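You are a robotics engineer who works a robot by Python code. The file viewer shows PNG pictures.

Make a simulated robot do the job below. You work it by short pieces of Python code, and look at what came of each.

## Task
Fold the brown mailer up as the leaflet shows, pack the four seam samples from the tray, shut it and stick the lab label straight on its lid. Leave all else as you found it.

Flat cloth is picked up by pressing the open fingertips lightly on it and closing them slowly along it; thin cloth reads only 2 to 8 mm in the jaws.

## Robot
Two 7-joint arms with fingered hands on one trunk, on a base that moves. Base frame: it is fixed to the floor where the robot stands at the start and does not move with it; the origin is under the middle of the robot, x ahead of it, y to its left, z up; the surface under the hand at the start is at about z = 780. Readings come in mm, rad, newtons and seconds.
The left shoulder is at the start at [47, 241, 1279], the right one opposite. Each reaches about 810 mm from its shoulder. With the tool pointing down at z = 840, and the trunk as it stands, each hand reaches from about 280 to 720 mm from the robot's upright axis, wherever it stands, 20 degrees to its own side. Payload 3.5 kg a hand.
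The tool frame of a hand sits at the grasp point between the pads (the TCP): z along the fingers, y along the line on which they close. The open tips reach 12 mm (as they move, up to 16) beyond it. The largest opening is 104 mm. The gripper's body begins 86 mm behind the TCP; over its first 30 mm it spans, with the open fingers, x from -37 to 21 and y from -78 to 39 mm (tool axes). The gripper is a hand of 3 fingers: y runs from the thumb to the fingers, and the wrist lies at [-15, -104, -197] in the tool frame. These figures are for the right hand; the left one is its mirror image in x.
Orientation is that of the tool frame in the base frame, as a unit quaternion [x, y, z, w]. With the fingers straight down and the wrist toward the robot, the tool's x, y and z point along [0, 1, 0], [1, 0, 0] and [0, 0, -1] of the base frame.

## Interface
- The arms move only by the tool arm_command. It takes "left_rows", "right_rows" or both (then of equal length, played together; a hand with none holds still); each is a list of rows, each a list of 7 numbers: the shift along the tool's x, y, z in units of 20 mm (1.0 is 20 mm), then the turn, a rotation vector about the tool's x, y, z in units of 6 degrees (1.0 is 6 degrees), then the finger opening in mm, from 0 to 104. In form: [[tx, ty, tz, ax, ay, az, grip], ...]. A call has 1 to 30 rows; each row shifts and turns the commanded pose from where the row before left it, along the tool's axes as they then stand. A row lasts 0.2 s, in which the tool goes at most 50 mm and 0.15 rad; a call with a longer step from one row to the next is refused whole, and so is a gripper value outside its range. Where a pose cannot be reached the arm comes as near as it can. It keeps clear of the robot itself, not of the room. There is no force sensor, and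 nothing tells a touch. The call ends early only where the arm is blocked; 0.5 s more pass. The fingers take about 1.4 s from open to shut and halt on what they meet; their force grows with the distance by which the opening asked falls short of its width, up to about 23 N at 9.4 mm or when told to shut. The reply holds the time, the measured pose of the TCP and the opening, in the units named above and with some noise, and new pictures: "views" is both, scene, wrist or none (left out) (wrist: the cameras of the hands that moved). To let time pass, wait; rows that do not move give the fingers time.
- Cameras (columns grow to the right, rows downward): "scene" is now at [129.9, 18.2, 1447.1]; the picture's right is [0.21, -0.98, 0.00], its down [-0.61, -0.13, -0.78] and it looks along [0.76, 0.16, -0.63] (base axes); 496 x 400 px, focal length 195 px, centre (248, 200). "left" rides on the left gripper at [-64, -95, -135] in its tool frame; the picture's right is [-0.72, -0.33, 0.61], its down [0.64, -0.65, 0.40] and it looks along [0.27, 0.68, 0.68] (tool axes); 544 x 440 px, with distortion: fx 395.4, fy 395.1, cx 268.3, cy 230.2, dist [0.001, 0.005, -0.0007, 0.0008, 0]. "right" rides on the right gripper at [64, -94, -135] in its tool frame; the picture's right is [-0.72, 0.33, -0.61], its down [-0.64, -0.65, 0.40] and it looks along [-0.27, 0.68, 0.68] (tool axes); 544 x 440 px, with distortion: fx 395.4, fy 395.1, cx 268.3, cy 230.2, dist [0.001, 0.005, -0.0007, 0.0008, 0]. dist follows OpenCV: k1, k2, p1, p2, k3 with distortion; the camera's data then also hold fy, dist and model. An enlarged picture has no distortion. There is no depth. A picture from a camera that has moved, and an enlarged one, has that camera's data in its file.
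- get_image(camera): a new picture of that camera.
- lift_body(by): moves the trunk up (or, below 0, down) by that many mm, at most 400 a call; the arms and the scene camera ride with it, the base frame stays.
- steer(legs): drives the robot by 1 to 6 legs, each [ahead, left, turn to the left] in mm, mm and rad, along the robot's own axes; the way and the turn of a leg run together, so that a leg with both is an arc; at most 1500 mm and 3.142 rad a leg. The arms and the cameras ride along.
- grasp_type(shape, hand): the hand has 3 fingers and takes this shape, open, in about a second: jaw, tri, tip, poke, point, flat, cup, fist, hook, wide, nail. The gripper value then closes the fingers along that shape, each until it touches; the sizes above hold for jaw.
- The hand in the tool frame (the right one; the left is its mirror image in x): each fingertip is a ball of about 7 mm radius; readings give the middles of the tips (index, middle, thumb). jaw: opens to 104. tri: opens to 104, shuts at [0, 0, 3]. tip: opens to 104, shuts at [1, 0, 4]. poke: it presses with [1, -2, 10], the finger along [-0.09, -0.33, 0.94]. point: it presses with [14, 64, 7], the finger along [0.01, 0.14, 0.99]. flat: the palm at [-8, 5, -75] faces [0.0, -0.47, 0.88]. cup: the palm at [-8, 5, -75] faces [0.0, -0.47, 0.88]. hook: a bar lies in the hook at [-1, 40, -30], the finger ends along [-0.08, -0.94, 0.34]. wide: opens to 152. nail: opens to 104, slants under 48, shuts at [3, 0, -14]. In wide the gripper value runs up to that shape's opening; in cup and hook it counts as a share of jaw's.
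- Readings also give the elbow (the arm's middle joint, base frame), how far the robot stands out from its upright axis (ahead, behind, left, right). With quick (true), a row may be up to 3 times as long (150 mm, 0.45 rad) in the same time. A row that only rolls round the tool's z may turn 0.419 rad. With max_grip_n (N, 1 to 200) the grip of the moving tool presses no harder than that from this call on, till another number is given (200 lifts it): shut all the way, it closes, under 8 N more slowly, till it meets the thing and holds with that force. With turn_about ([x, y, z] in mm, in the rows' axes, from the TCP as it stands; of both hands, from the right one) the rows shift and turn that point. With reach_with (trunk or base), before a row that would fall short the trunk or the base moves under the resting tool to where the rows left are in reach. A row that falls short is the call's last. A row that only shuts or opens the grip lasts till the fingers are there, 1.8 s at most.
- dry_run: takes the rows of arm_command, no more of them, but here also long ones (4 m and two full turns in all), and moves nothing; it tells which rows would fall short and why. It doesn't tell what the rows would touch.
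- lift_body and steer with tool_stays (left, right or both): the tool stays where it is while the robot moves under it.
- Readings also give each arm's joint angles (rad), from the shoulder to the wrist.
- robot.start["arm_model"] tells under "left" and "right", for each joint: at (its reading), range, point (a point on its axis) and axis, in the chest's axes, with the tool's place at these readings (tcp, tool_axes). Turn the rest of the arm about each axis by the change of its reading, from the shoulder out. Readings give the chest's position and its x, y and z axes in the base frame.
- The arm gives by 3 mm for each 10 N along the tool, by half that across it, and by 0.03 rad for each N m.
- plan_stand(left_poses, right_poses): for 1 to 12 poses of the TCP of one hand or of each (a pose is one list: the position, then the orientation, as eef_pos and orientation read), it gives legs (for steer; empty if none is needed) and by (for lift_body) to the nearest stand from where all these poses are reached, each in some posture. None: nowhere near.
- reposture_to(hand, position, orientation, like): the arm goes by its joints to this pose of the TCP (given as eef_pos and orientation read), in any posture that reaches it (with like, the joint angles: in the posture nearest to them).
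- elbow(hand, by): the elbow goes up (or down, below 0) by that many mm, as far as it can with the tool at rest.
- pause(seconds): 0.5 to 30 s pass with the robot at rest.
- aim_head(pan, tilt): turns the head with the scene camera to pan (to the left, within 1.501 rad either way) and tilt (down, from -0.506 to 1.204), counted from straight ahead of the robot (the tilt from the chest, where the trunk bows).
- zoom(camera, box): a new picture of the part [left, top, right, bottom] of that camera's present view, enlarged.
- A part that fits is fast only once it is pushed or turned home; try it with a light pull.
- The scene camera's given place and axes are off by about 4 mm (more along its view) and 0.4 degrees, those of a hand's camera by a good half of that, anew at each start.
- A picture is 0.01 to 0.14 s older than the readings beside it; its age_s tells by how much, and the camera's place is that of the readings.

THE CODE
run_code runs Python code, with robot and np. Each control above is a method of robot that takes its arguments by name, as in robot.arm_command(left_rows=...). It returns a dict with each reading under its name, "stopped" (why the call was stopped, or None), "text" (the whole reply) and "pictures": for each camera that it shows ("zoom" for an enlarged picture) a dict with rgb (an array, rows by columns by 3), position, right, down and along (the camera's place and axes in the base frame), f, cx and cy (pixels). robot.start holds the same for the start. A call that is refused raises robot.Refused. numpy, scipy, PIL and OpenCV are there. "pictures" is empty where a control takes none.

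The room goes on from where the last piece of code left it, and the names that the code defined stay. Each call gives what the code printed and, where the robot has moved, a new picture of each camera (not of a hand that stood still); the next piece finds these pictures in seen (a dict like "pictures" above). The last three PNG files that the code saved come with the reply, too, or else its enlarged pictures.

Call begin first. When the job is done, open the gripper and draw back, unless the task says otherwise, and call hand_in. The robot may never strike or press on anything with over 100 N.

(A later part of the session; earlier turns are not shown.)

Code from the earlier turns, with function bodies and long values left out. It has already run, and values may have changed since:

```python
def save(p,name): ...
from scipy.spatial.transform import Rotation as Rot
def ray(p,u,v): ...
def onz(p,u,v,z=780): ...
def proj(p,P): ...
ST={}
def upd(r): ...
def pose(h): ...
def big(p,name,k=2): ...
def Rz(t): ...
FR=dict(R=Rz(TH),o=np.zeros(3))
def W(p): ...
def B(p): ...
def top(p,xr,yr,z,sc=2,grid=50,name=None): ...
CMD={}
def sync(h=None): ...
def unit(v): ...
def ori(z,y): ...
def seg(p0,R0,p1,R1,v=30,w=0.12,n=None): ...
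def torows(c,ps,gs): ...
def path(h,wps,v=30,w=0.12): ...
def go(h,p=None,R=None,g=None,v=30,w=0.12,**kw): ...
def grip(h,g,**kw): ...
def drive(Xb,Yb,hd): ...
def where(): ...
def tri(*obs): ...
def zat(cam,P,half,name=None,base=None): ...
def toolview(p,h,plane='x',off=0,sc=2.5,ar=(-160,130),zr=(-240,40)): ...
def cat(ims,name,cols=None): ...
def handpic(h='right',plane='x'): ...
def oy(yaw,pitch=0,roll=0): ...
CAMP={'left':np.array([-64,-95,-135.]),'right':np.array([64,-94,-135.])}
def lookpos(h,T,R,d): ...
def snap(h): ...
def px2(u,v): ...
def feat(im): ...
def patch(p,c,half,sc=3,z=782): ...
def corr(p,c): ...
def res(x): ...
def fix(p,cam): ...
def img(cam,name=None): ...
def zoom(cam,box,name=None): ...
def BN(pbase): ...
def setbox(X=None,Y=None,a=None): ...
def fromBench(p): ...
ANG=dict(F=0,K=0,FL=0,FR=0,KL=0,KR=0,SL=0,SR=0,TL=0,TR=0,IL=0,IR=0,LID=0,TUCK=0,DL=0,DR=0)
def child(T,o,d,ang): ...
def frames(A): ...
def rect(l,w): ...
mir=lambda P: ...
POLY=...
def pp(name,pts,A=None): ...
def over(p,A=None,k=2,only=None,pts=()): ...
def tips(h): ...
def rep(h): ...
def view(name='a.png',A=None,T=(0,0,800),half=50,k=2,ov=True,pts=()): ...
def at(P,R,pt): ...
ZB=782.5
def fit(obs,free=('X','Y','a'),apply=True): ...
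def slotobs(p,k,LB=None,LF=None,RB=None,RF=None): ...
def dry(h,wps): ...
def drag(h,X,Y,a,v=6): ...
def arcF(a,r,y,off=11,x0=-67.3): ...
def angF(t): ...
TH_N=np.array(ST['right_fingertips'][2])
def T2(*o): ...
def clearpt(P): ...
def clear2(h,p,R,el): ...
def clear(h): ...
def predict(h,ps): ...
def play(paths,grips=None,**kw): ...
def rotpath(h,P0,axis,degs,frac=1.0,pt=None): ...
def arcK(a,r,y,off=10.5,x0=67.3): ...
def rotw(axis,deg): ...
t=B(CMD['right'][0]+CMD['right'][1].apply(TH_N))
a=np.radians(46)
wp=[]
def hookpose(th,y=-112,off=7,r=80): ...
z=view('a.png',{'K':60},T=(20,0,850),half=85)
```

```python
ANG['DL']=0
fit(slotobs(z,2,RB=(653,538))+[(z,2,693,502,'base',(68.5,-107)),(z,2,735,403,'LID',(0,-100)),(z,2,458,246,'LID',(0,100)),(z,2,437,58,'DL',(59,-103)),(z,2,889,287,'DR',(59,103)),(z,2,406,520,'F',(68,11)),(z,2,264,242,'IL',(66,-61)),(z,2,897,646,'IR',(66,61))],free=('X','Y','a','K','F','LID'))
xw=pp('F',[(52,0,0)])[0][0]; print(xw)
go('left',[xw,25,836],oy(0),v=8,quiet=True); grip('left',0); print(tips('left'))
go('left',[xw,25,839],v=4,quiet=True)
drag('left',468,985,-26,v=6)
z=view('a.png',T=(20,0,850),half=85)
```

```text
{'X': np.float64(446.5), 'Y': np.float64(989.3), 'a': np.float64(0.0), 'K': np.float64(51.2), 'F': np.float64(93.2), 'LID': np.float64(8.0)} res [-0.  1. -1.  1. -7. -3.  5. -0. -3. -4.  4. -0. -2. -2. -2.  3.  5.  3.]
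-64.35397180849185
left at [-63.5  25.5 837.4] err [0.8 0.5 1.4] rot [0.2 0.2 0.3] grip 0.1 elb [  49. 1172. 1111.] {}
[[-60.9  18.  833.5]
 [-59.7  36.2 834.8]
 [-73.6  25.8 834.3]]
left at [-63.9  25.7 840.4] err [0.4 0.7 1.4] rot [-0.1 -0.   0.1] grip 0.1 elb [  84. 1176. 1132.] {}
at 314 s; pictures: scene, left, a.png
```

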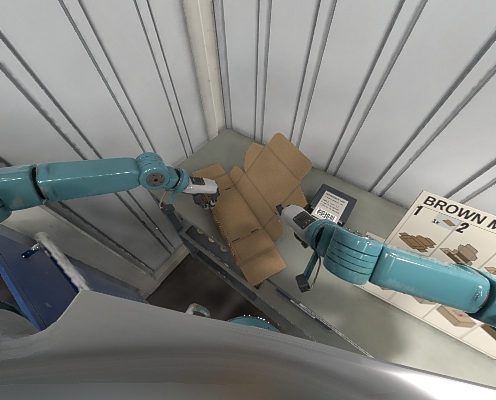

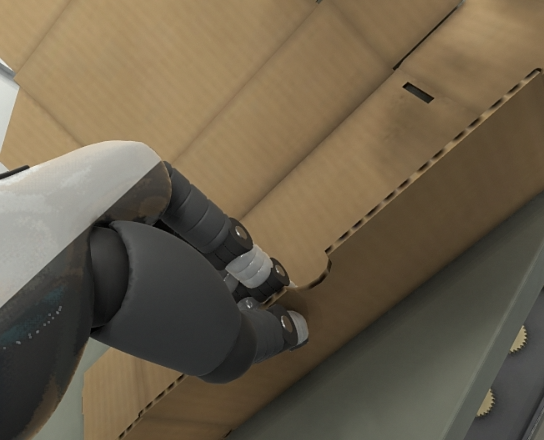

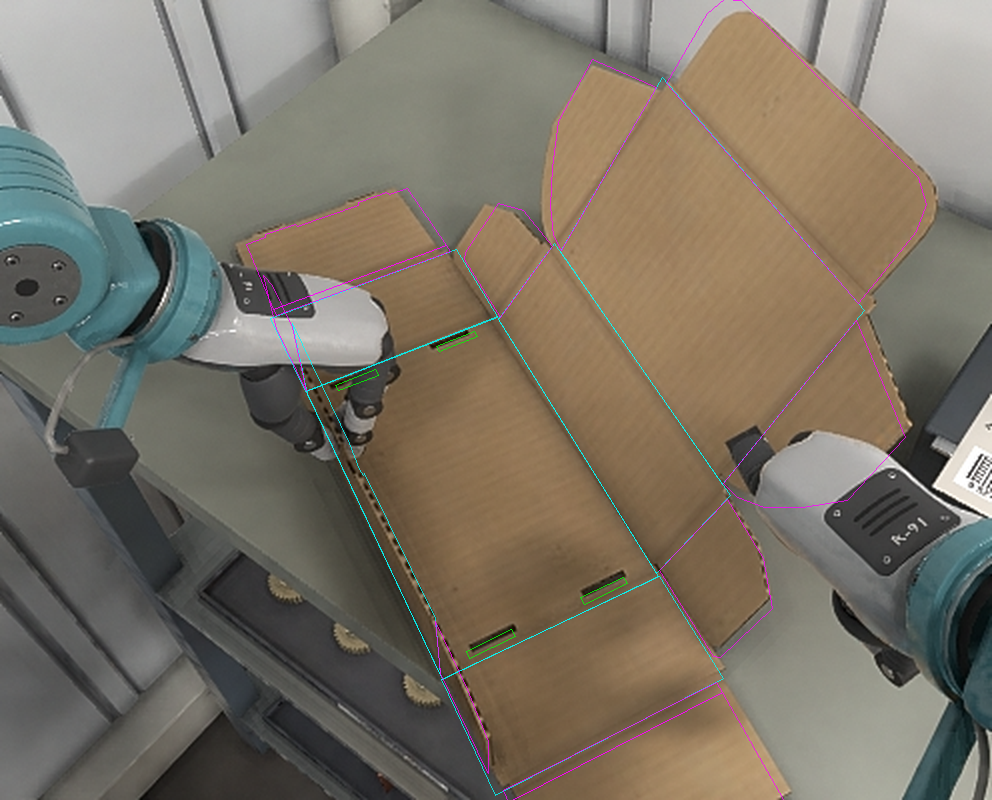

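```python
go('left',[xw,25,836],v=3,quiet=True); grip('left',44,quiet=True)
go('left',[-70,25,880],v=10,quiet=True)
go('left',[-110,0,880],oy(-45,0,15),g=104,v=15,quiet=True)
Rs=oy(-94,0,38)
go('left',[-105,-25,850],Rs,v=15); sync('left')
go('left',[-98,-25,797],v=8); print(tips('left'))
z=view('a.png',T=(20,0,850),half=85,ov=False)
upd(robot.grasp_type(shape='jaw',hand='right')); grip('right',0); JS={'right':np.array(ST['right_fingertips'][0])}; print(ST['right_fingertips'])
```

```text
left at [-104.8  -27.   850.1] err [ 0.2 -2.   0.1] rot [-0.1 -0.4  0.5] grip 98.0 elb [  63. 1174. 1127.] {}
left at [-97.2 -24.6 796.7] err [ 0.8  0.4 -0.3] rot [ 0.1 -0.  -0.2] grip 98.0 elb [  86. 1161. 1097.] {}
[[-104.4  -81.4  790.7]
 [ -89.6  -84.4  800.4]
 [ -91.9   34.6  795.9]]
right at [  99.2 -189.7  902.2] err [ 1.1 -1.1  2.2] rot [-0.   0.  -0.5] grip 0.0 elb [ 483.  397. 1042.] {}
[[6.4, 3.1, 4.0], [-11.6, 3.3, 3.5], [0.0, -6.1, 3.1]]
at 328 s; pictures: scene, right, left, a.png
```

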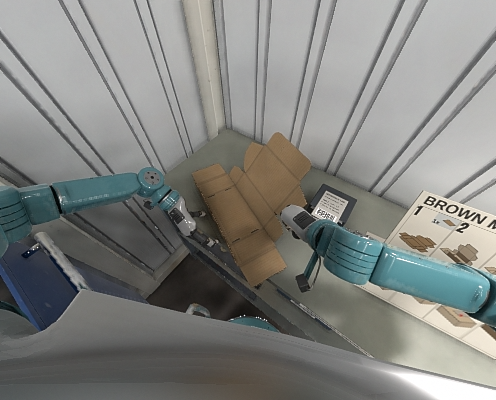

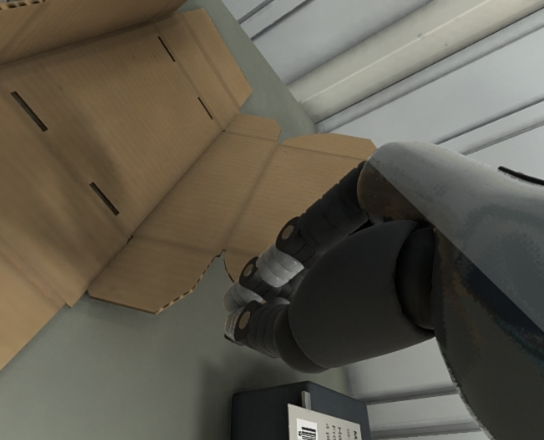

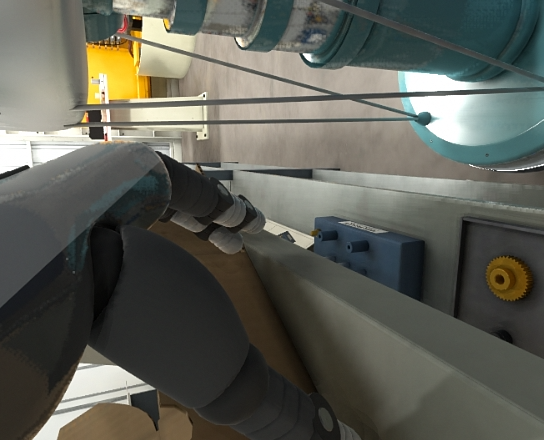

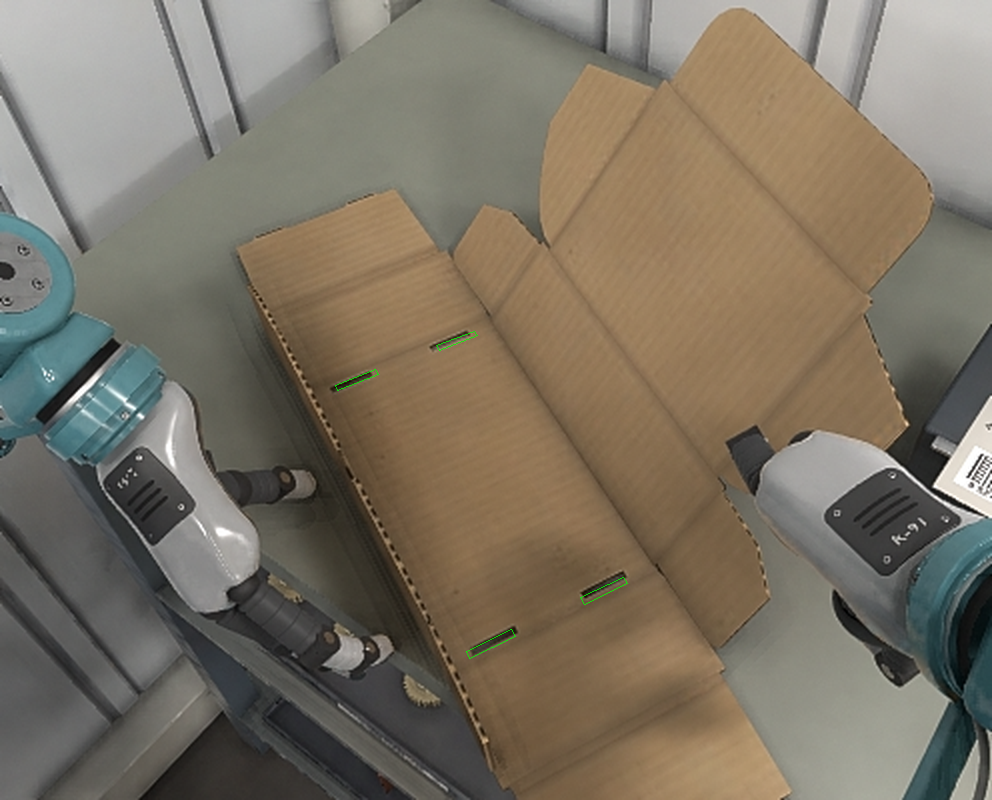

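```python
fit(slotobs(z,2,LB=(451,340),LF=(353,381),RB=(603,585),RF=(492,640))+[(z,2,546,247,'LID',(0,100)),(z,2,722,486,'LID',(0,-100)),(z,2,587,66,'DL',(59,-103)),(z,2,908,425,'DR',(59,103)),(z,2,487,206,'KL',(62,-50)),(z,2,769,601,'KR',(62,50))],free=('X','Y','a','K','LID'))
t=tips('left'); d=-77.5-max(t[1,0],t[2,0]); go('left',B(CMD['left'][0])+[d,0,-1],v=4); print(tips('left'))
js=JS['right']
def backpose(th,y=-82,r=52,off=10,lam=12,pit=25):
    lean=max(90-th+lam,-10); Q=oy(90,pit,0); Q=rotw([0,1,0],lean)*Q
    return (at(arcK(th,r,y,off=off),Q,js),Q)
wps=[backpose(52,y=-190,off=25),backpose(52,y=-130,off=22),backpose(52,off=18),backpose(70),backpose(90),backpose(115),backpose(138)]
for w_ in wps: print(w_[0],{k:int(v) for k,v in predict('right',[(W(w_[0]),w_[1])]).items() if v<60})
dry('right',wps)
```

```text
{'X': np.float64(466.9), 'Y': np.float64(986.9), 'a': np.float64(-24.7), 'K': np.float64(52.9), 'LID': np.float64(1.8)} res [-1.  1. -3.  1.  0.  2. -0.  3.  2. -0. -2. -4.  1. -7.  1.  2. -0. -3.  1.  1.]
left at [-84.7 -21.7 796. ] err [0.  2.2 0. ] rot [ 0.2  0.  -0.2] grip 98.0 elb [  93. 1159. 1096.] {}
[[-93.1 -78.4 789.9]
 [-78.4 -81.7 799.6]
 [-78.2  37.3 795.3]]
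[ 124.9 -194.5  804.7] {'leaf': -39, 'disp': 30, 'bench': 43}
[ 122.5 -134.5  806.5] {'leaf': -40, 'disp': 10, 'bench': 45}
[119.4 -86.5 809. ] {'leaf': -27, 'disp': 0, 'bench': 47}
[101.1 -86.5 826.5] {'leaf': 14, 'disp': 54}
[ 84.  -86.5 835.4] {'leaf': 57}
[ 60.3 -86.5 837.2] {}
[ 41.2 -86.5 828.1] {}
every row is in reach
at 329 s; pictures: scene, left
```

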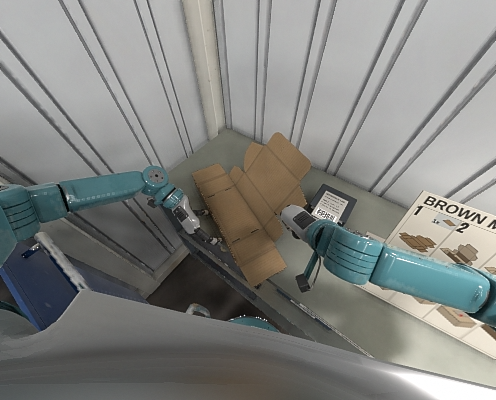

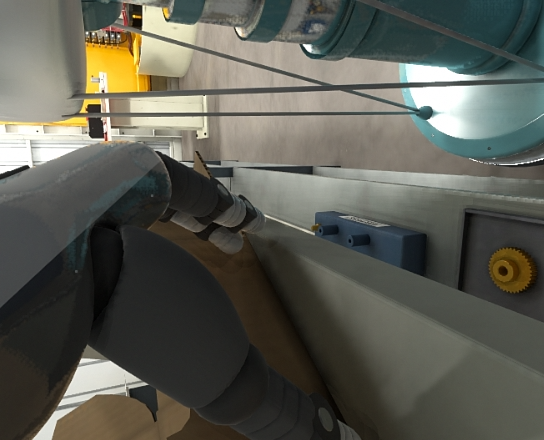

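```python
go('right',[60,-260,930],v=12,quiet=True)
go('left',[-105,-22,870],v=12,quiet=True)
go('left',[-85,10,890],oy(-45,0,15),g=44,v=15,quiet=True)
go('left',[-66,25,885],oy(0),v=15,quiet=True); sync('left')
go('left',[-65.5,25,836],v=8,quiet=True); grip('left',0); print(tips('left'))
go('left',[-65.5,25,839],v=4,quiet=True)
drag('left',478,995,-52,v=6)
go('left',[-65.5,25,836],v=3,quiet=True); grip('left',44,quiet=True)
go('left',[-70,25,880],v=10)
z=view('a.png',T=(20,0,850),half=85)
```

```text
Traceback (most recent call last):
  File "code68", line 2, in <module>
    go('right',[60,-260,930],v=12,quiet=True)
    ~~^^^^^^^^^^^^^^^^^^^^^^^^^^^^^^^^^^^^^^^
  File "code8", line 50, in go
    return play({h:path(h,[(p,R)],v,w)},{h:g},**kw)
  File "code57", line 34, in play
    return _play(paths,grips,**kw)
  File "code26", line 14, in play
    if 'fall short' in t: raise RuntimeError('DRY: '+t[:600])
                          ^^^^^^^^^^^^^^^^^^^^^^^^^^^^^^^^^^^
RuntimeError: DRY: right hand would fall short: row 6, 7 (row 6: joint 4 at its end (1 is at the shoulder); short by 12.0 mm and 0.0 rad; the last pose is in reach with the trunk moved by 50.0 mm; with reach_with the robot looks for a place from which the rows are in reach)
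right fingertips at the last pose, as now bent (base frame): [[778.0, 314.0, 928.0], [782.0, 300.0, 932.0], [775.0, 306.0, 930.0]]
at 329 s; pictures: scene
```

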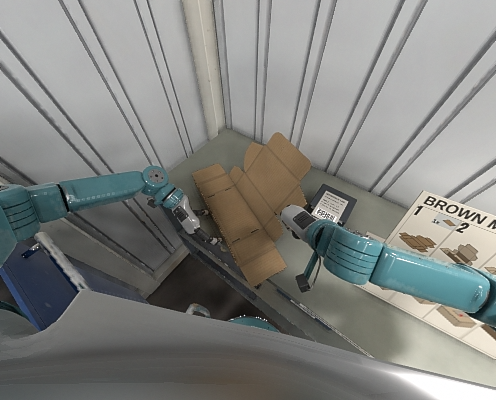

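```python
go('right',[55,-245,845],oy(90,0),v=12)
go('left',[-105,-22,870],v=12,quiet=True)
go('left',[-85,10,890],oy(-45,0,15),g=44,v=15,quiet=True)
go('left',[-66,25,885],oy(0),v=15,quiet=True); sync('left')
go('left',[-65.5,25,836],v=8,quiet=True); grip('left',0); print(tips('left'))
go('left',[-65.5,25,839],v=4,quiet=True)
drag('left',478,995,-52,v=6)
go('left',[-65.5,25,836],v=3,quiet=True); grip('left',44,quiet=True)
go('left',[-70,25,880],v=10)
z=view('a.png',T=(20,0,850),half=85)
```

```text
right at [  56.5 -245.   847.3] err [ 1.5 -0.   2.3] rot [ 0.2  0.  -0.4] grip 0.0 elb [ 463.  372. 1025.] {}
left at [-65.3  25.9 835. ] err [ 0.2  0.9 -1. ] rot [0.1 0.  0. ] grip 0.3 elb [  83. 1182. 1138.] {}
[[-61.5  19.6 830.8]
 [-60.1  36.8 831.4]
 [-73.4  25.3 831.9]]
left at [-65.3  25.1 838.7] err [ 0.2  0.1 -0.3] rot [-0.  -0.2 -0.3] grip 0.3 elb [ 139. 1162. 1126.] {}
left at [-69.4  24.9 879.4] err [ 0.6 -0.1 -0.6] rot [-0.  -0.2 -0.3] grip 42.6 elb [ 133. 1173. 1151.] {}
at 349 s; pictures: scene, right, left, a.png
```

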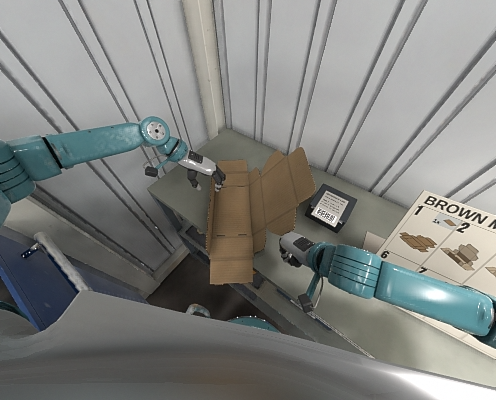

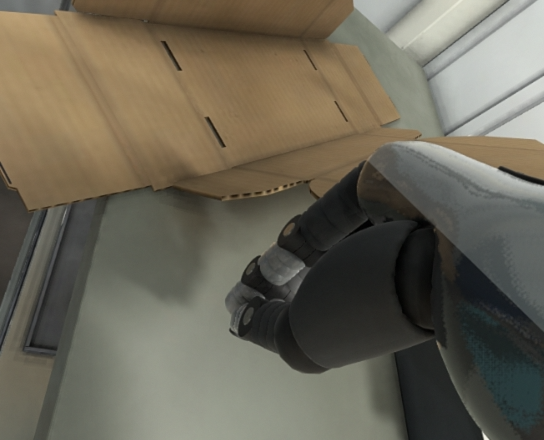

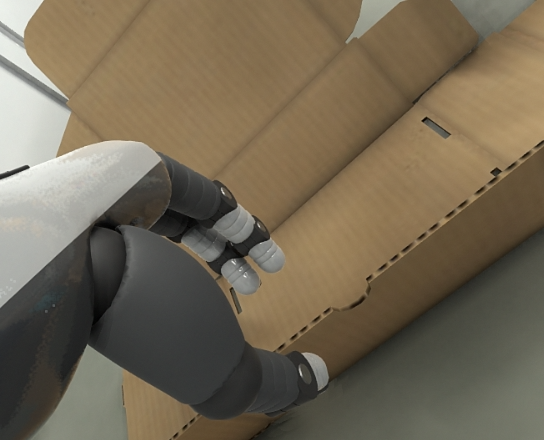

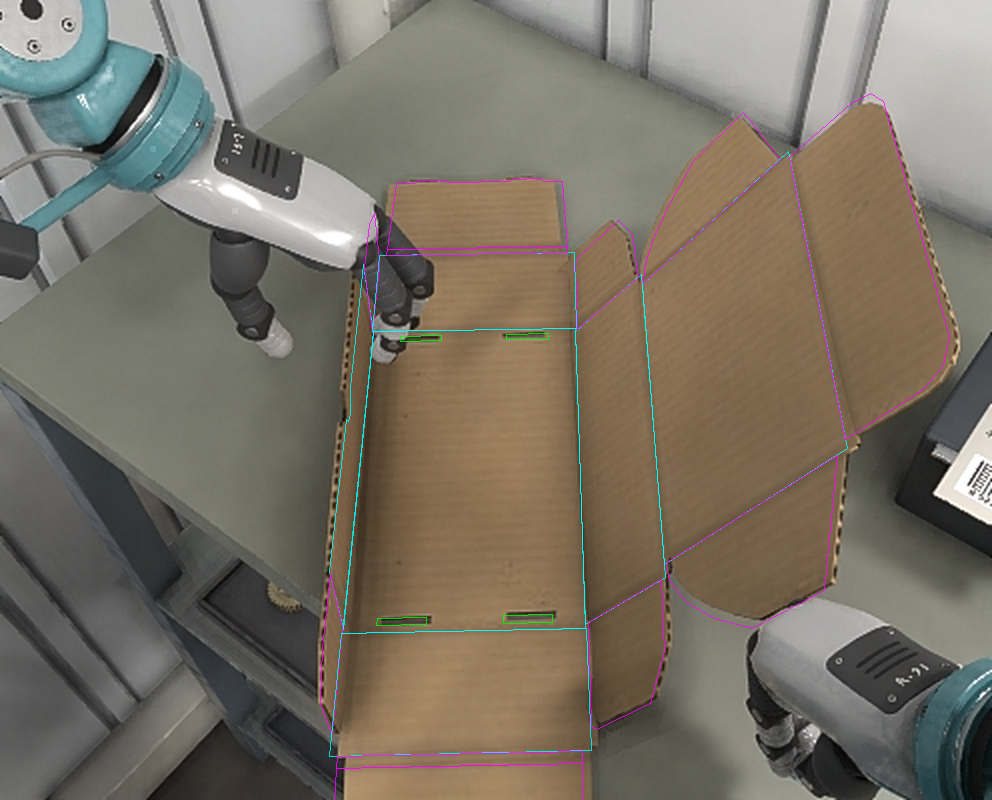

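```python
fit(slotobs(z,2,LB=(524,335),RB=(530,616),RF=(404,620))+[(z,2,641,278,'LID',(0,100)),(z,2,671,568,'LID',(0,-100)),(z,2,742,118,'DL',(59,-103)),(z,2,835,587,'DR',(59,103))],free=('X','Y','a','K','LID'))
go('left',[-115,0,890],oy(40,0,-10),g=104,v=15,quiet=True)
Rs=oy(92,0,-36)
go('left',[-110,-32,850],Rs,v=15); sync('left')
go('left',[-98,-32,799],v=8,quiet=True)
t=tips('left'); d=-78-max(t[0,0],t[2,0]); go('left',B(CMD['left'][0])+[d,0,789.5-t[:,2].min()],v=4); print(tips('left'))
wps=[backpose(52,y=-190,off=25),backpose(52,y=-130,off=22),backpose(52,off=18),backpose(70),backpose(90),backpose(115),backpose(138)]
for w_ in wps: print(w_[0],{k:int(v) for k,v in predict('right',[(W(w_[0]),w_[1])]).items() if v<60})
dry('right',wps)
```

```text
{'X': np.float64(477.8), 'Y': np.float64(996.1), 'a': np.float64(-51.1), 'K': np.float64(50.2), 'LID': np.float64(3.3)} res [-0.  1. -1.  1. -1.  2.  1.  3. -1. -3.  2. -4.  1. -0.]
left at [-110.3  -30.4  849.7] err [-0.3  1.6 -0.3] rot [-0.3 -0.2  0.1] grip 95.3 elb [ -18. 1170. 1127.] {}
left at [-81.4 -33.2 799.8] err [-0.4 -1.2  0.3] rot [0.  0.2 0.1] grip 95.3 elb [   1. 1146. 1076.] {'cab': 20}
[[-77.6  24.4 801.3]
 [-89.9  25.4 790.8]
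 [-79.1 -92.6 798.9]]
[ 124.9 -194.5  804.7] {'bench': 43}
[ 122.5 -134.5  806.5] {'bench': 45}
[119.4 -86.5 809. ] {'bench': 47}
[101.1 -86.5 826.5] {}
[ 84.  -86.5 835.4] {}
[ 60.3 -86.5 837.2] {}
[ 41.2 -86.5 828.1] {}
every row is in reach
at 356 s; pictures: scene, left
```

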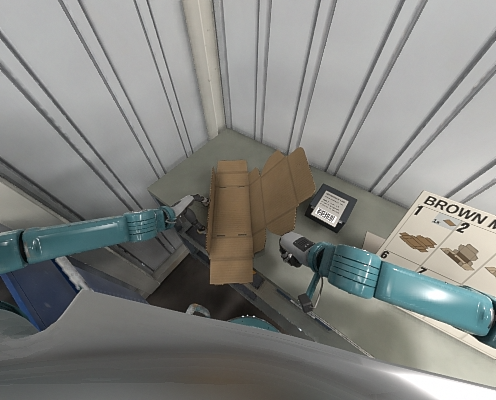

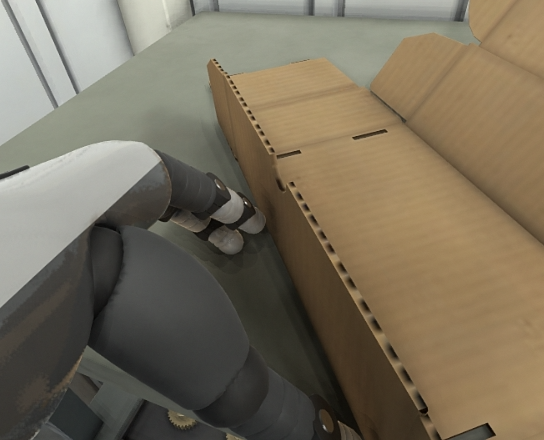

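```python
w0=backpose(50,y=-215,off=22,r=56)
go('right',w0[0]+[0,0,15],w0[1],v=12); sync('right')
play({'right':path('right',[w0,backpose(50,y=-82,off=18,r=55)],v=8)}); print(tips('right'))
z=view('b.png',T=(20,0,850),half=85,k=1.6)
play({'right':path('right',[backpose(t) for t in range(52,93,5)],v=6)})
z=view('a.png',{'K':92},T=(20,0,850),half=85)
```

```text
right at [ 127.8 -218.4  825.4] err [1.9 1.1 2.8] rot [ 0.3  0.2 -0.1] grip 0.0 elb [231. 305. 969.] {}
right at [123.3 -88.2 808.2] err [ 1.1 -1.7 -1.2] rot [ 0.  -0.1  0.3] grip 0.0 elb [329. 386. 943.] {'bench': 44}
[[118.3 -83.3 811. ]
 [127.6 -85.8 799.3]
 [121.2 -89.8 804.8]]
right at [ 81.  -88.3 836.7] err [-1.2 -1.8  0.7] rot [ 0.1  0.2 -0.1] grip 0.0 elb [359. 455. 950.] {}
at 369 s; pictures: scene, right, b.png, a.png
```

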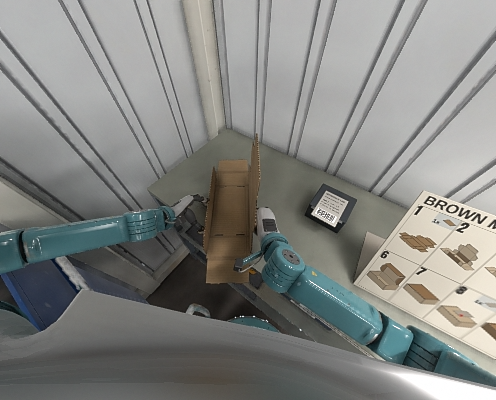

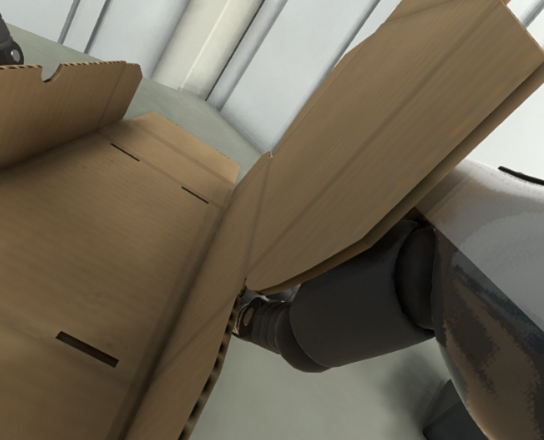

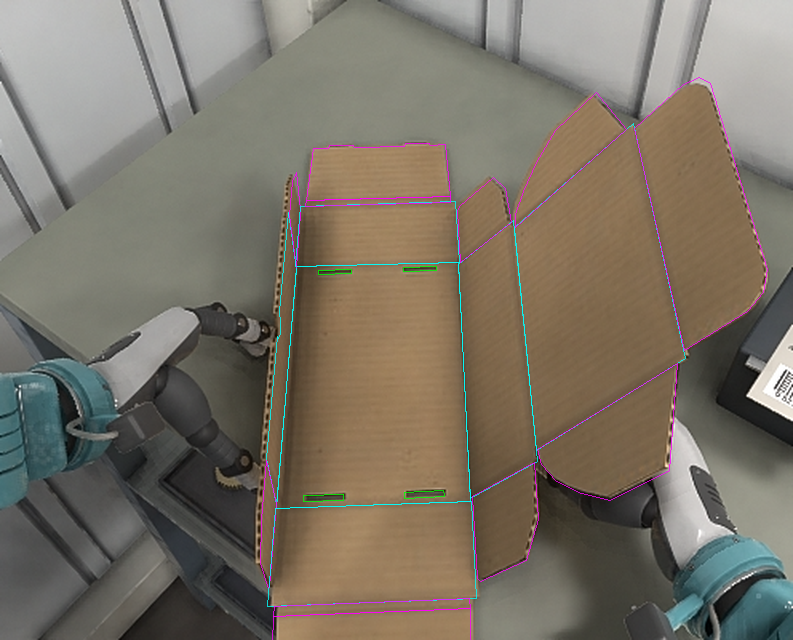

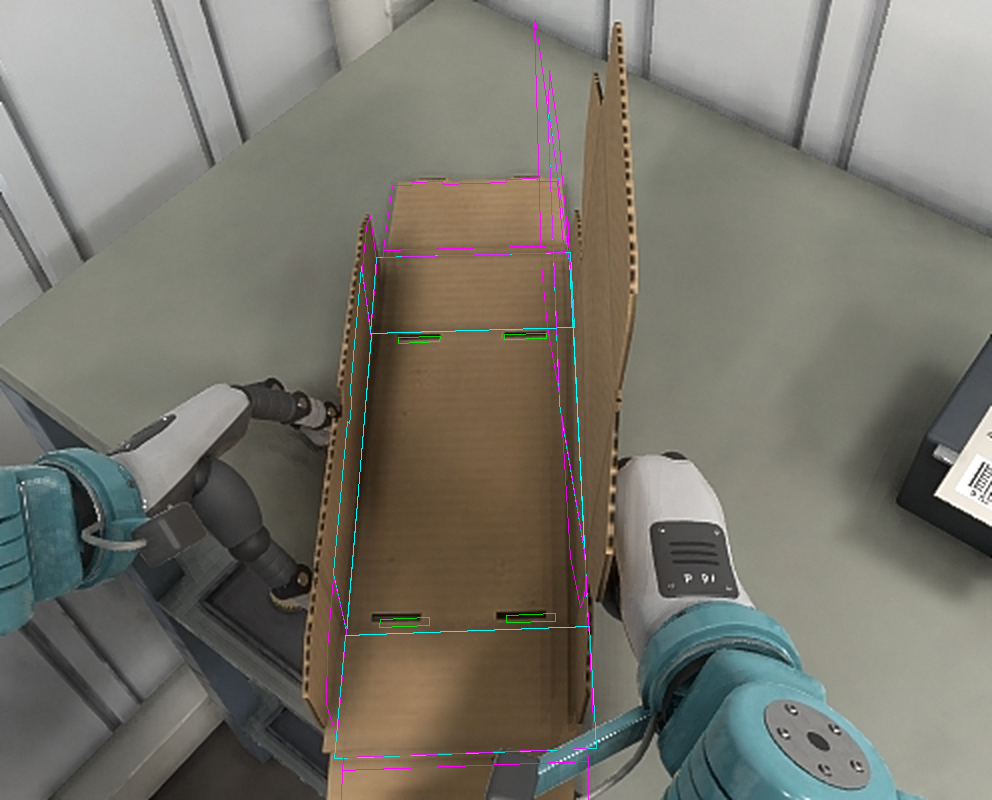

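```python
p,R=pose('left'); print('cam',B(p+R.apply(CAMP['left'])),'flange',B(p+R.apply([8,-50,-135])),'wrist',B(p+R.apply([15,-104,-197])),'mcp',B(p+R.apply([0,35,-85])))
print(pp('TUCK',POLY['TUCK'],{**ANG,'K':138,'LID':3}))
play({'right':path('right',[backpose(t,r=50) for t in range(97,128,5)],v=6)})
z=view('a.png',{'K':118},T=(0,0,880),half=95)
```

```text
cam [-106.8 -129.8  946.1] flange [-166.3  -86.4  904. ] wrist [-206.8 -141.9  949.6] mcp [-133.    -0.1  868.8]
[[ -83.9  -93.   909.5]
 [-118.8  -93.   937.8]
 [-128.2  -88.   945.4]
 [-132.8  -76.   949.1]
 [-132.8   76.   949.1]
 [-128.2   88.   945.4]
 [-118.8   93.   937.8]
 [ -83.9   93.   909.5]]
right at [ 51.9 -87.7 830.8] err [ 0.8 -1.2 -1. ] rot [ 0.2 -0.3  0.1] grip 0.0 elb [346. 522. 950.] {}
at 373 s; pictures: scene, right, a.png
```

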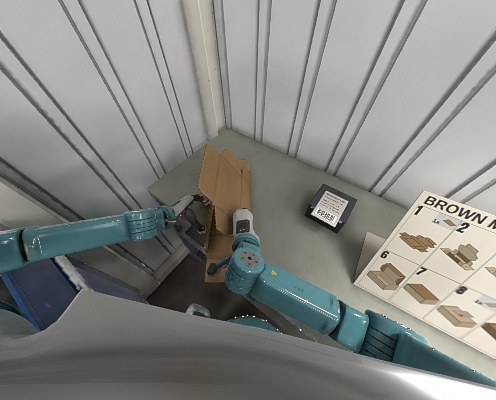

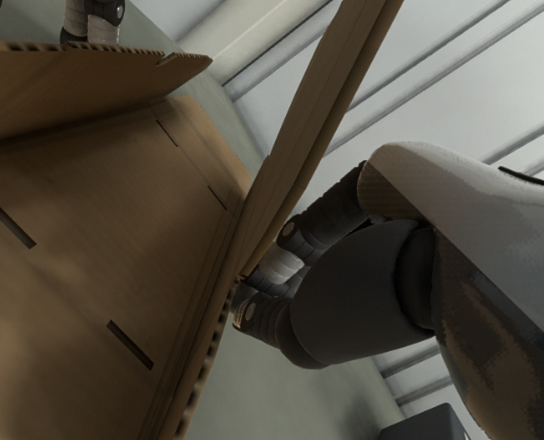

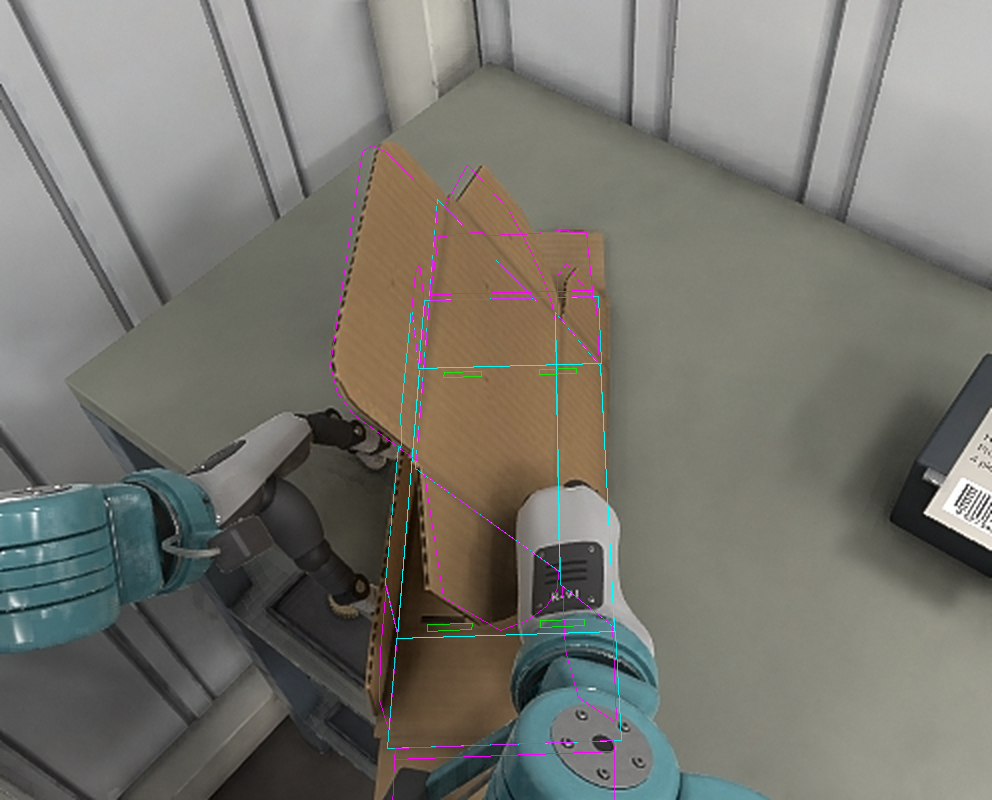

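```python
play({'right':path('right',[backpose(t,r=50) for t in (132,137,142,146)],v=5)})
z0=view('b.png',{'K':137},T=(0,0,880),half=95,k=1.6)
play({'right':path('right',[backpose(t,r=50) for t in range(138,85,-8)],v=8)},quiet=True)
go('right',at([110,-150,850],CMD['right'][1],js),v=10)
z=view('a.png',{'K':90},T=(0,0,880),half=95)
```

```text
right at [ 40.5 -86.8 824.2] err [ 3.1 -0.3  2.1] rot [-0.  -0.5  0.3] grip 0.0 elb [341. 531. 948.] {}
right at [ 115.6 -156.6  850.2] err [-1.2 -2.1 -0.7] rot [ 0.3 -0.1  0.1] grip 0.0 elb [349. 385. 949.] {}
at 381 s; pictures: scene, right, left, b.png, a.png
```

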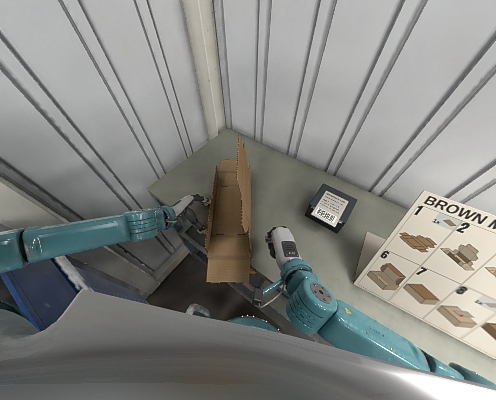

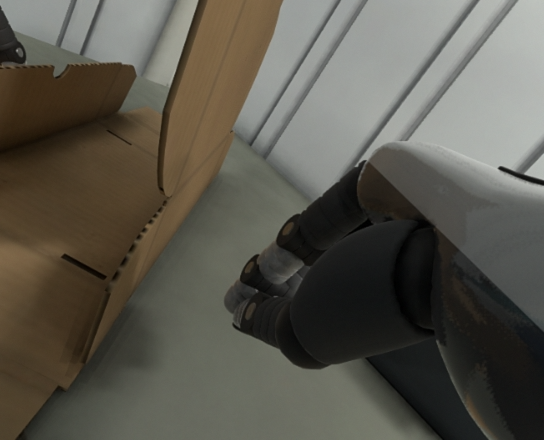

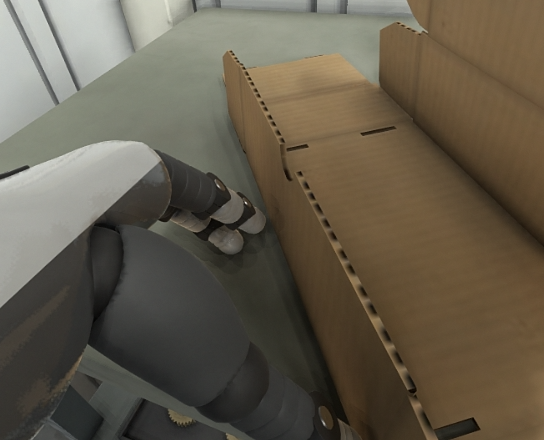

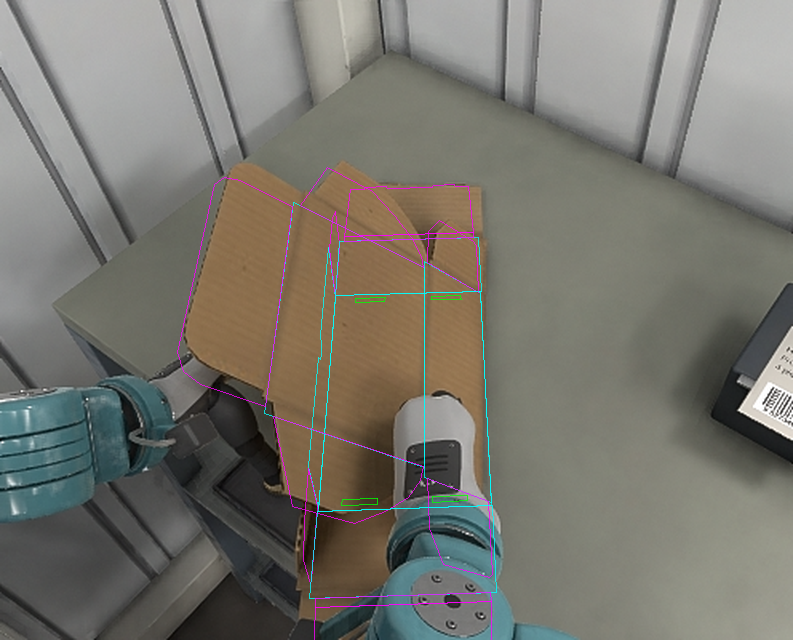

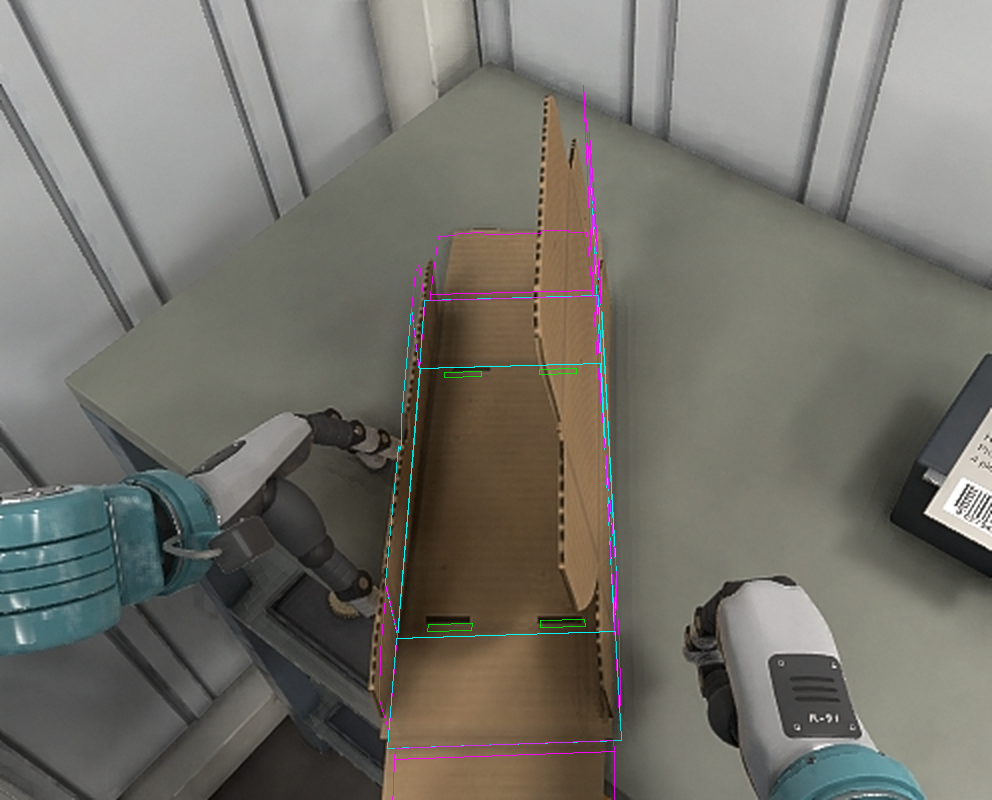

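```python
zl=img('left'); zr=img('right')
ANG.update(K=92,LID=5,F=92)
fit(slotobs(z,2,RF=(449,620),RB=(559,619),LF=(470,371))+slotobs(zl,1,LB=(378,132),LF=(297,148))+[(zl,1,381,27,'KL',(62,-50)),(zl,1,426,32,'LID',(0,100)),(zl,1,286,149,'F',(68,-11)),(zl,1,302,172,'F',(68,11)),(z,2,564,568,'DR',(59,103)),(z,2,575,140,'DL',(59,-103)),(zr,1,165,196,'LID',(0,-100))],free=('X','Y','a','K','LID','F'))
cat([over(zl,k=1.6),over(zr,k=1.6)],'a.png'); over(z).save('b.png')
```

```text
{'X': np.float64(480.6), 'Y': np.float64(994.9), 'a': np.float64(-53.5), 'K': np.float64(100.0), 'LID': np.float64(-3.2), 'F': np.float64(94.3)} res [ 2.  0.  1.  4. -1.  3.  2. -1. -7.  1. -2.  2. -1.  2. -0. -9. -1. -4. -0.  4.  0. -4.  1.  5.]
at 383 s; pictures: a.png, b.png
```

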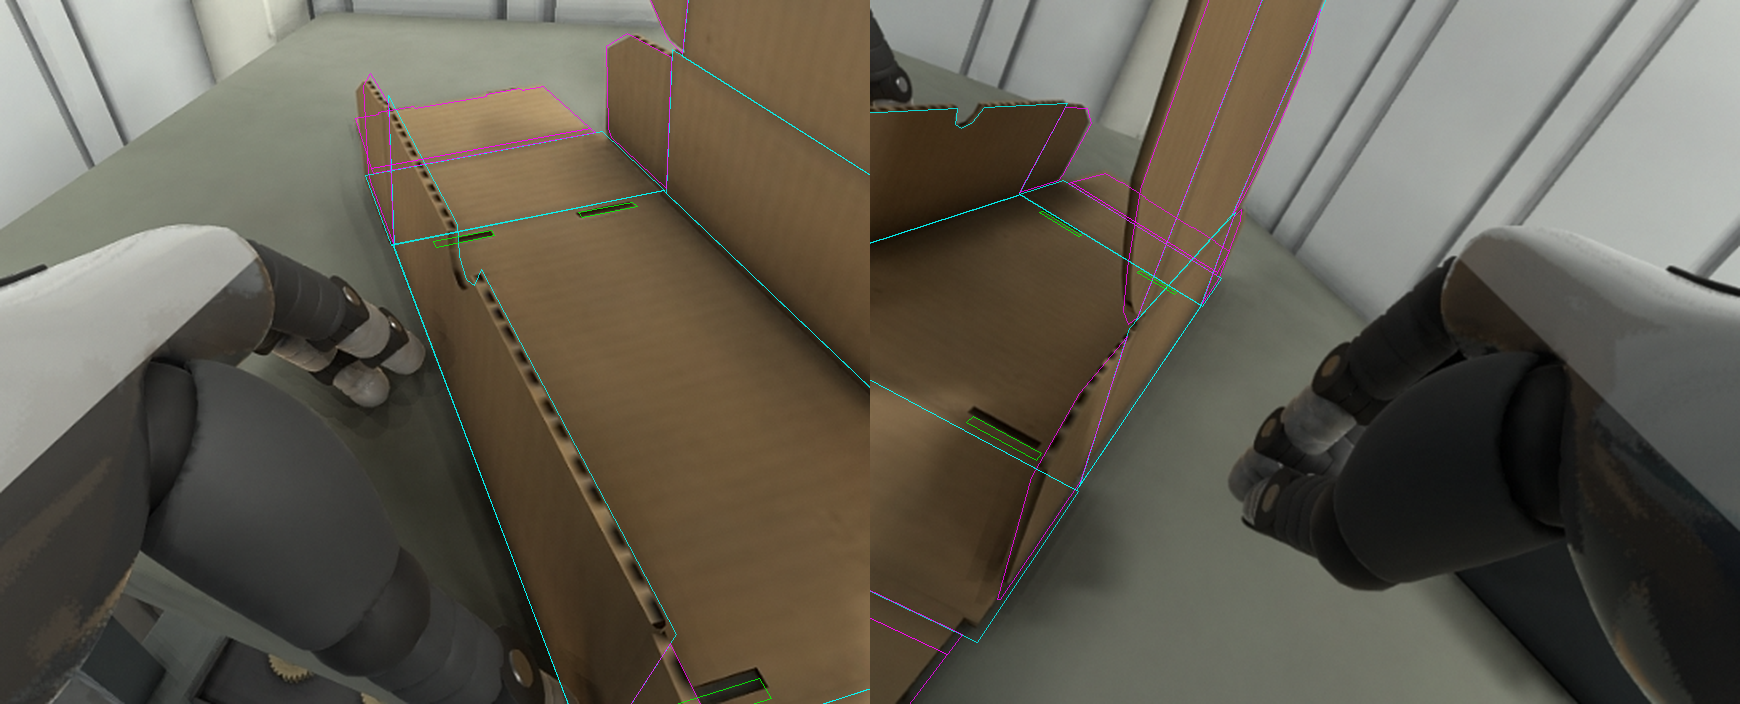

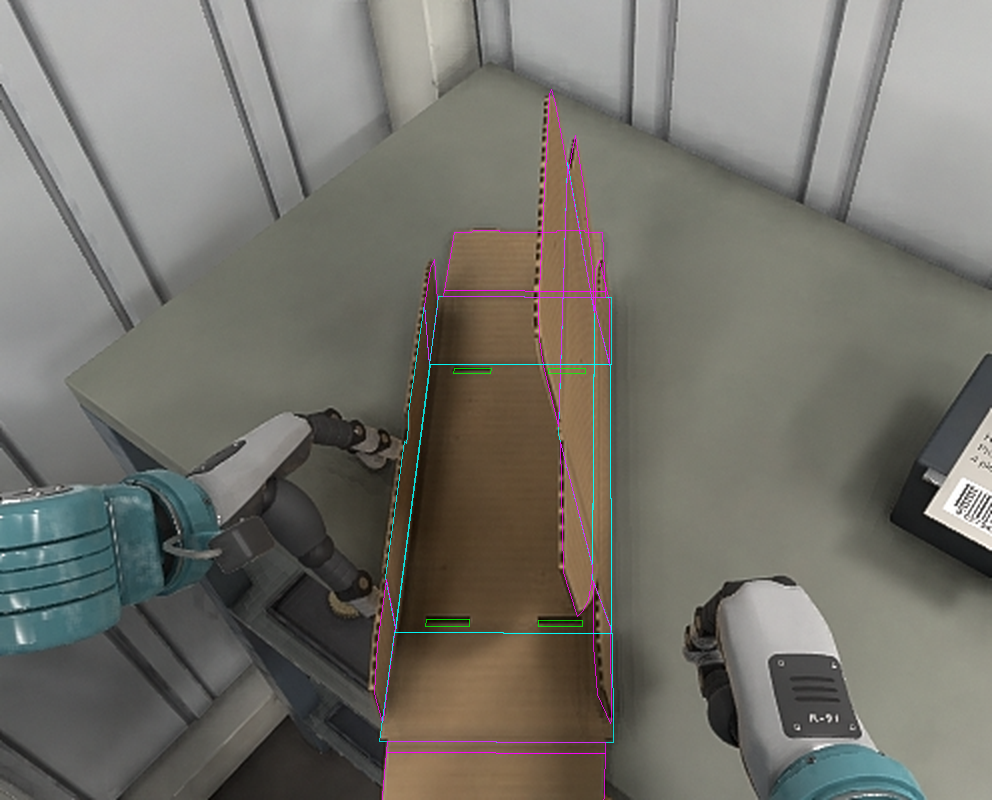

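```python
ANG.update(K=97,LID=0,F=93)
go('left',B(CMD['left'][0])+[-15,0,5],v=5,quiet=True)
go('left',[-110,-10,890],oy(60,0,-15),v=15,quiet=True)
go('left',[-40,45,900],oy(10,5,0),g=45,v=15,quiet=True); sync('left')
Rh=oy(10,0,0)
go('left',[-20,50,830],Rh,v=12,quiet=True); go('left',[-20,50,800],v=8,quiet=True); go('left',[-20,50,791],v=3)
Rr=oy(90,15,-20)
go('right',at([70,-215,900],oy(90,15,0),js),oy(90,15,0),v=15,quiet=True)
go('right',at([20,-205,895],Rr,js),Rr,v=15,quiet=True)
go('right',at([25,-90,890],Rr,js),v=15); sync('right')
z=view('a.png',T=(0,0,880),half=95)
```

```text
left at [-21.6  49.7 794.8] err [-1.6 -0.3  3.8] rot [-0.1 -0.1 -0.5] grip 45.4 elb [ 185. 1132. 1107.] {}
Traceback (most recent call last):
  File "code75", line 9, in <module>
    go('right',at([70,-215,900],oy(90,15,0),js),oy(90,15,0),v=15,quiet=True)
    ~~^^^^^^^^^^^^^^^^^^^^^^^^^^^^^^^^^^^^^^^^^^^^^^^^^^^^^^^^^^^^^^^^^^^^^^
  File "code8", line 50, in go
    return play({h:path(h,[(p,R)],v,w)},{h:g},**kw)
  File "code57", line 34, in play
    return _play(paths,grips,**kw)
  File "code26", line 14, in play
    if 'fall short' in t: raise RuntimeError('DRY: '+t[:600])
                          ^^^^^^^^^^^^^^^^^^^^^^^^^^^^^^^^^^^
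RuntimeError: DRY: right hand would fall short: row 2, 3, 4, 5, 6, 7 (row 2: the arm would meet the robot's body; short by 10.0 mm and 0.035 rad; the last pose is in reach with the trunk moved by 150.0 mm; with reach_with the robot looks for a place from which the rows are in reach)
right fingertips at the last pose, as now bent (base frame): [[778.0, 417.0, 899.0], [776.0, 402.0, 900.0], [773.0, 410.0, 901.0]]
at 394 s; pictures: scene, left
```

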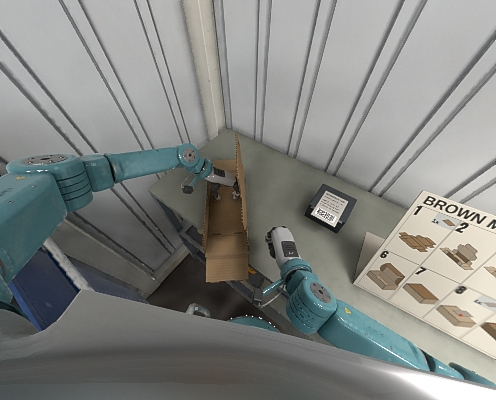

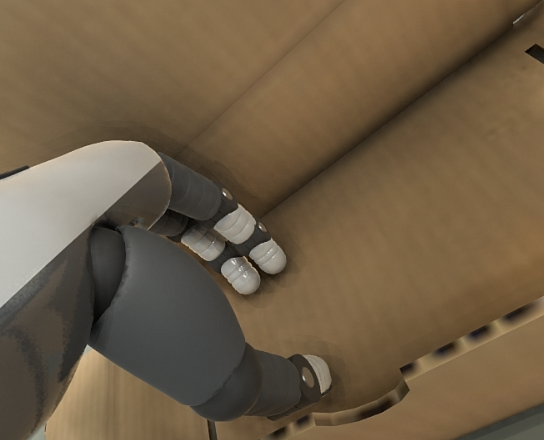

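```python
c=dict(CMD)
r=upd(robot.lift_body(by=70,tool_stays='both')); rep('left'); rep('right'); where()
R1=oy(112,0,0); R2=oy(105,5,-25)
wps=[(at([100,-185,860],R1,js),R1),(at([45,-195,870],R1,js),R1),(at([25,-150,880],R2,js),R2),(at([30,-85,880],R2,js),R2),(at([100,-85,880],R2,js),R2)]
dry('right',wps)
```

```text
left at [-21.7  50.1 794.9] err [-1.7  0.1  3.9] rot [ 0.  -0.1 -0.5] grip 45.2 elb [ 207. 1072. 1136.] {}
right at [ 119.2 -153.7  849.7] err [-1.3 -2.7 -1.2] rot [ 0.2 -0.1  0.1] grip 0.0 elb [ 332.  387. 1016.] {}
robot (bench) [100.6 645.6   0. ] 25.5511538300434 chest [503.6, 440.9, 1300.0]
every row is in reach
at 396 s; pictures: scene
```

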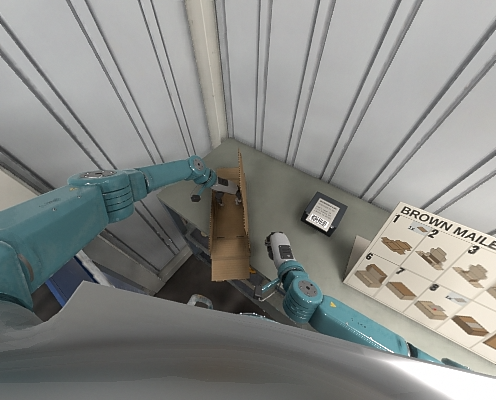

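```python
wps=[(at([105,-205,860],R1,js),R1),(at([35,-212,870],R1,js),R1),(at([22,-150,880],R2,js),R2),(at([30,-80,880],R2,js),R2)]
play({'right':path('right',wps,v=14)}); sync('right')
def inK(th,r=98,y=-80): return arcK(th,r,y,off=-8)
play({'right':path('right',[at(inK(t),R2,js) for t in range(100,67,-4)],v=6)}); print(tips('right'))
z0=view('b.png',{'K':70},T=(0,0,880),half=95,k=1.6)
play({'right':path('right',[at(inK(t),R2,js) for t in range(76,113,6)],v=8)})
z=view('a.png',{'K':90},T=(0,0,880),half=95)
```

```text
right at [ 33.3 -83.3 885.4] err [-1.6 -1.  -0.7] rot [0.1 0.  0. ] grip 0.0 elb [ 387.  596. 1077.] {}
right at [100.7 -83.7 882.2] err [-0.9 -1.5 -0.2] rot [0. 0. 0.] grip 0.0 elb [ 419.  540. 1072.] {}
[[ 96.  -80.6 876.1]
 [109.6 -79.7 883.7]
 [103.1 -83.5 882.4]]
right at [ 28.  -82.2 876.2] err [-0.1 -0.  -0.2] rot [0. 0. 0.] grip 0.0 elb [ 383.  602. 1079.] {}
at 409 s; pictures: scene, right, b.png, a.png
```

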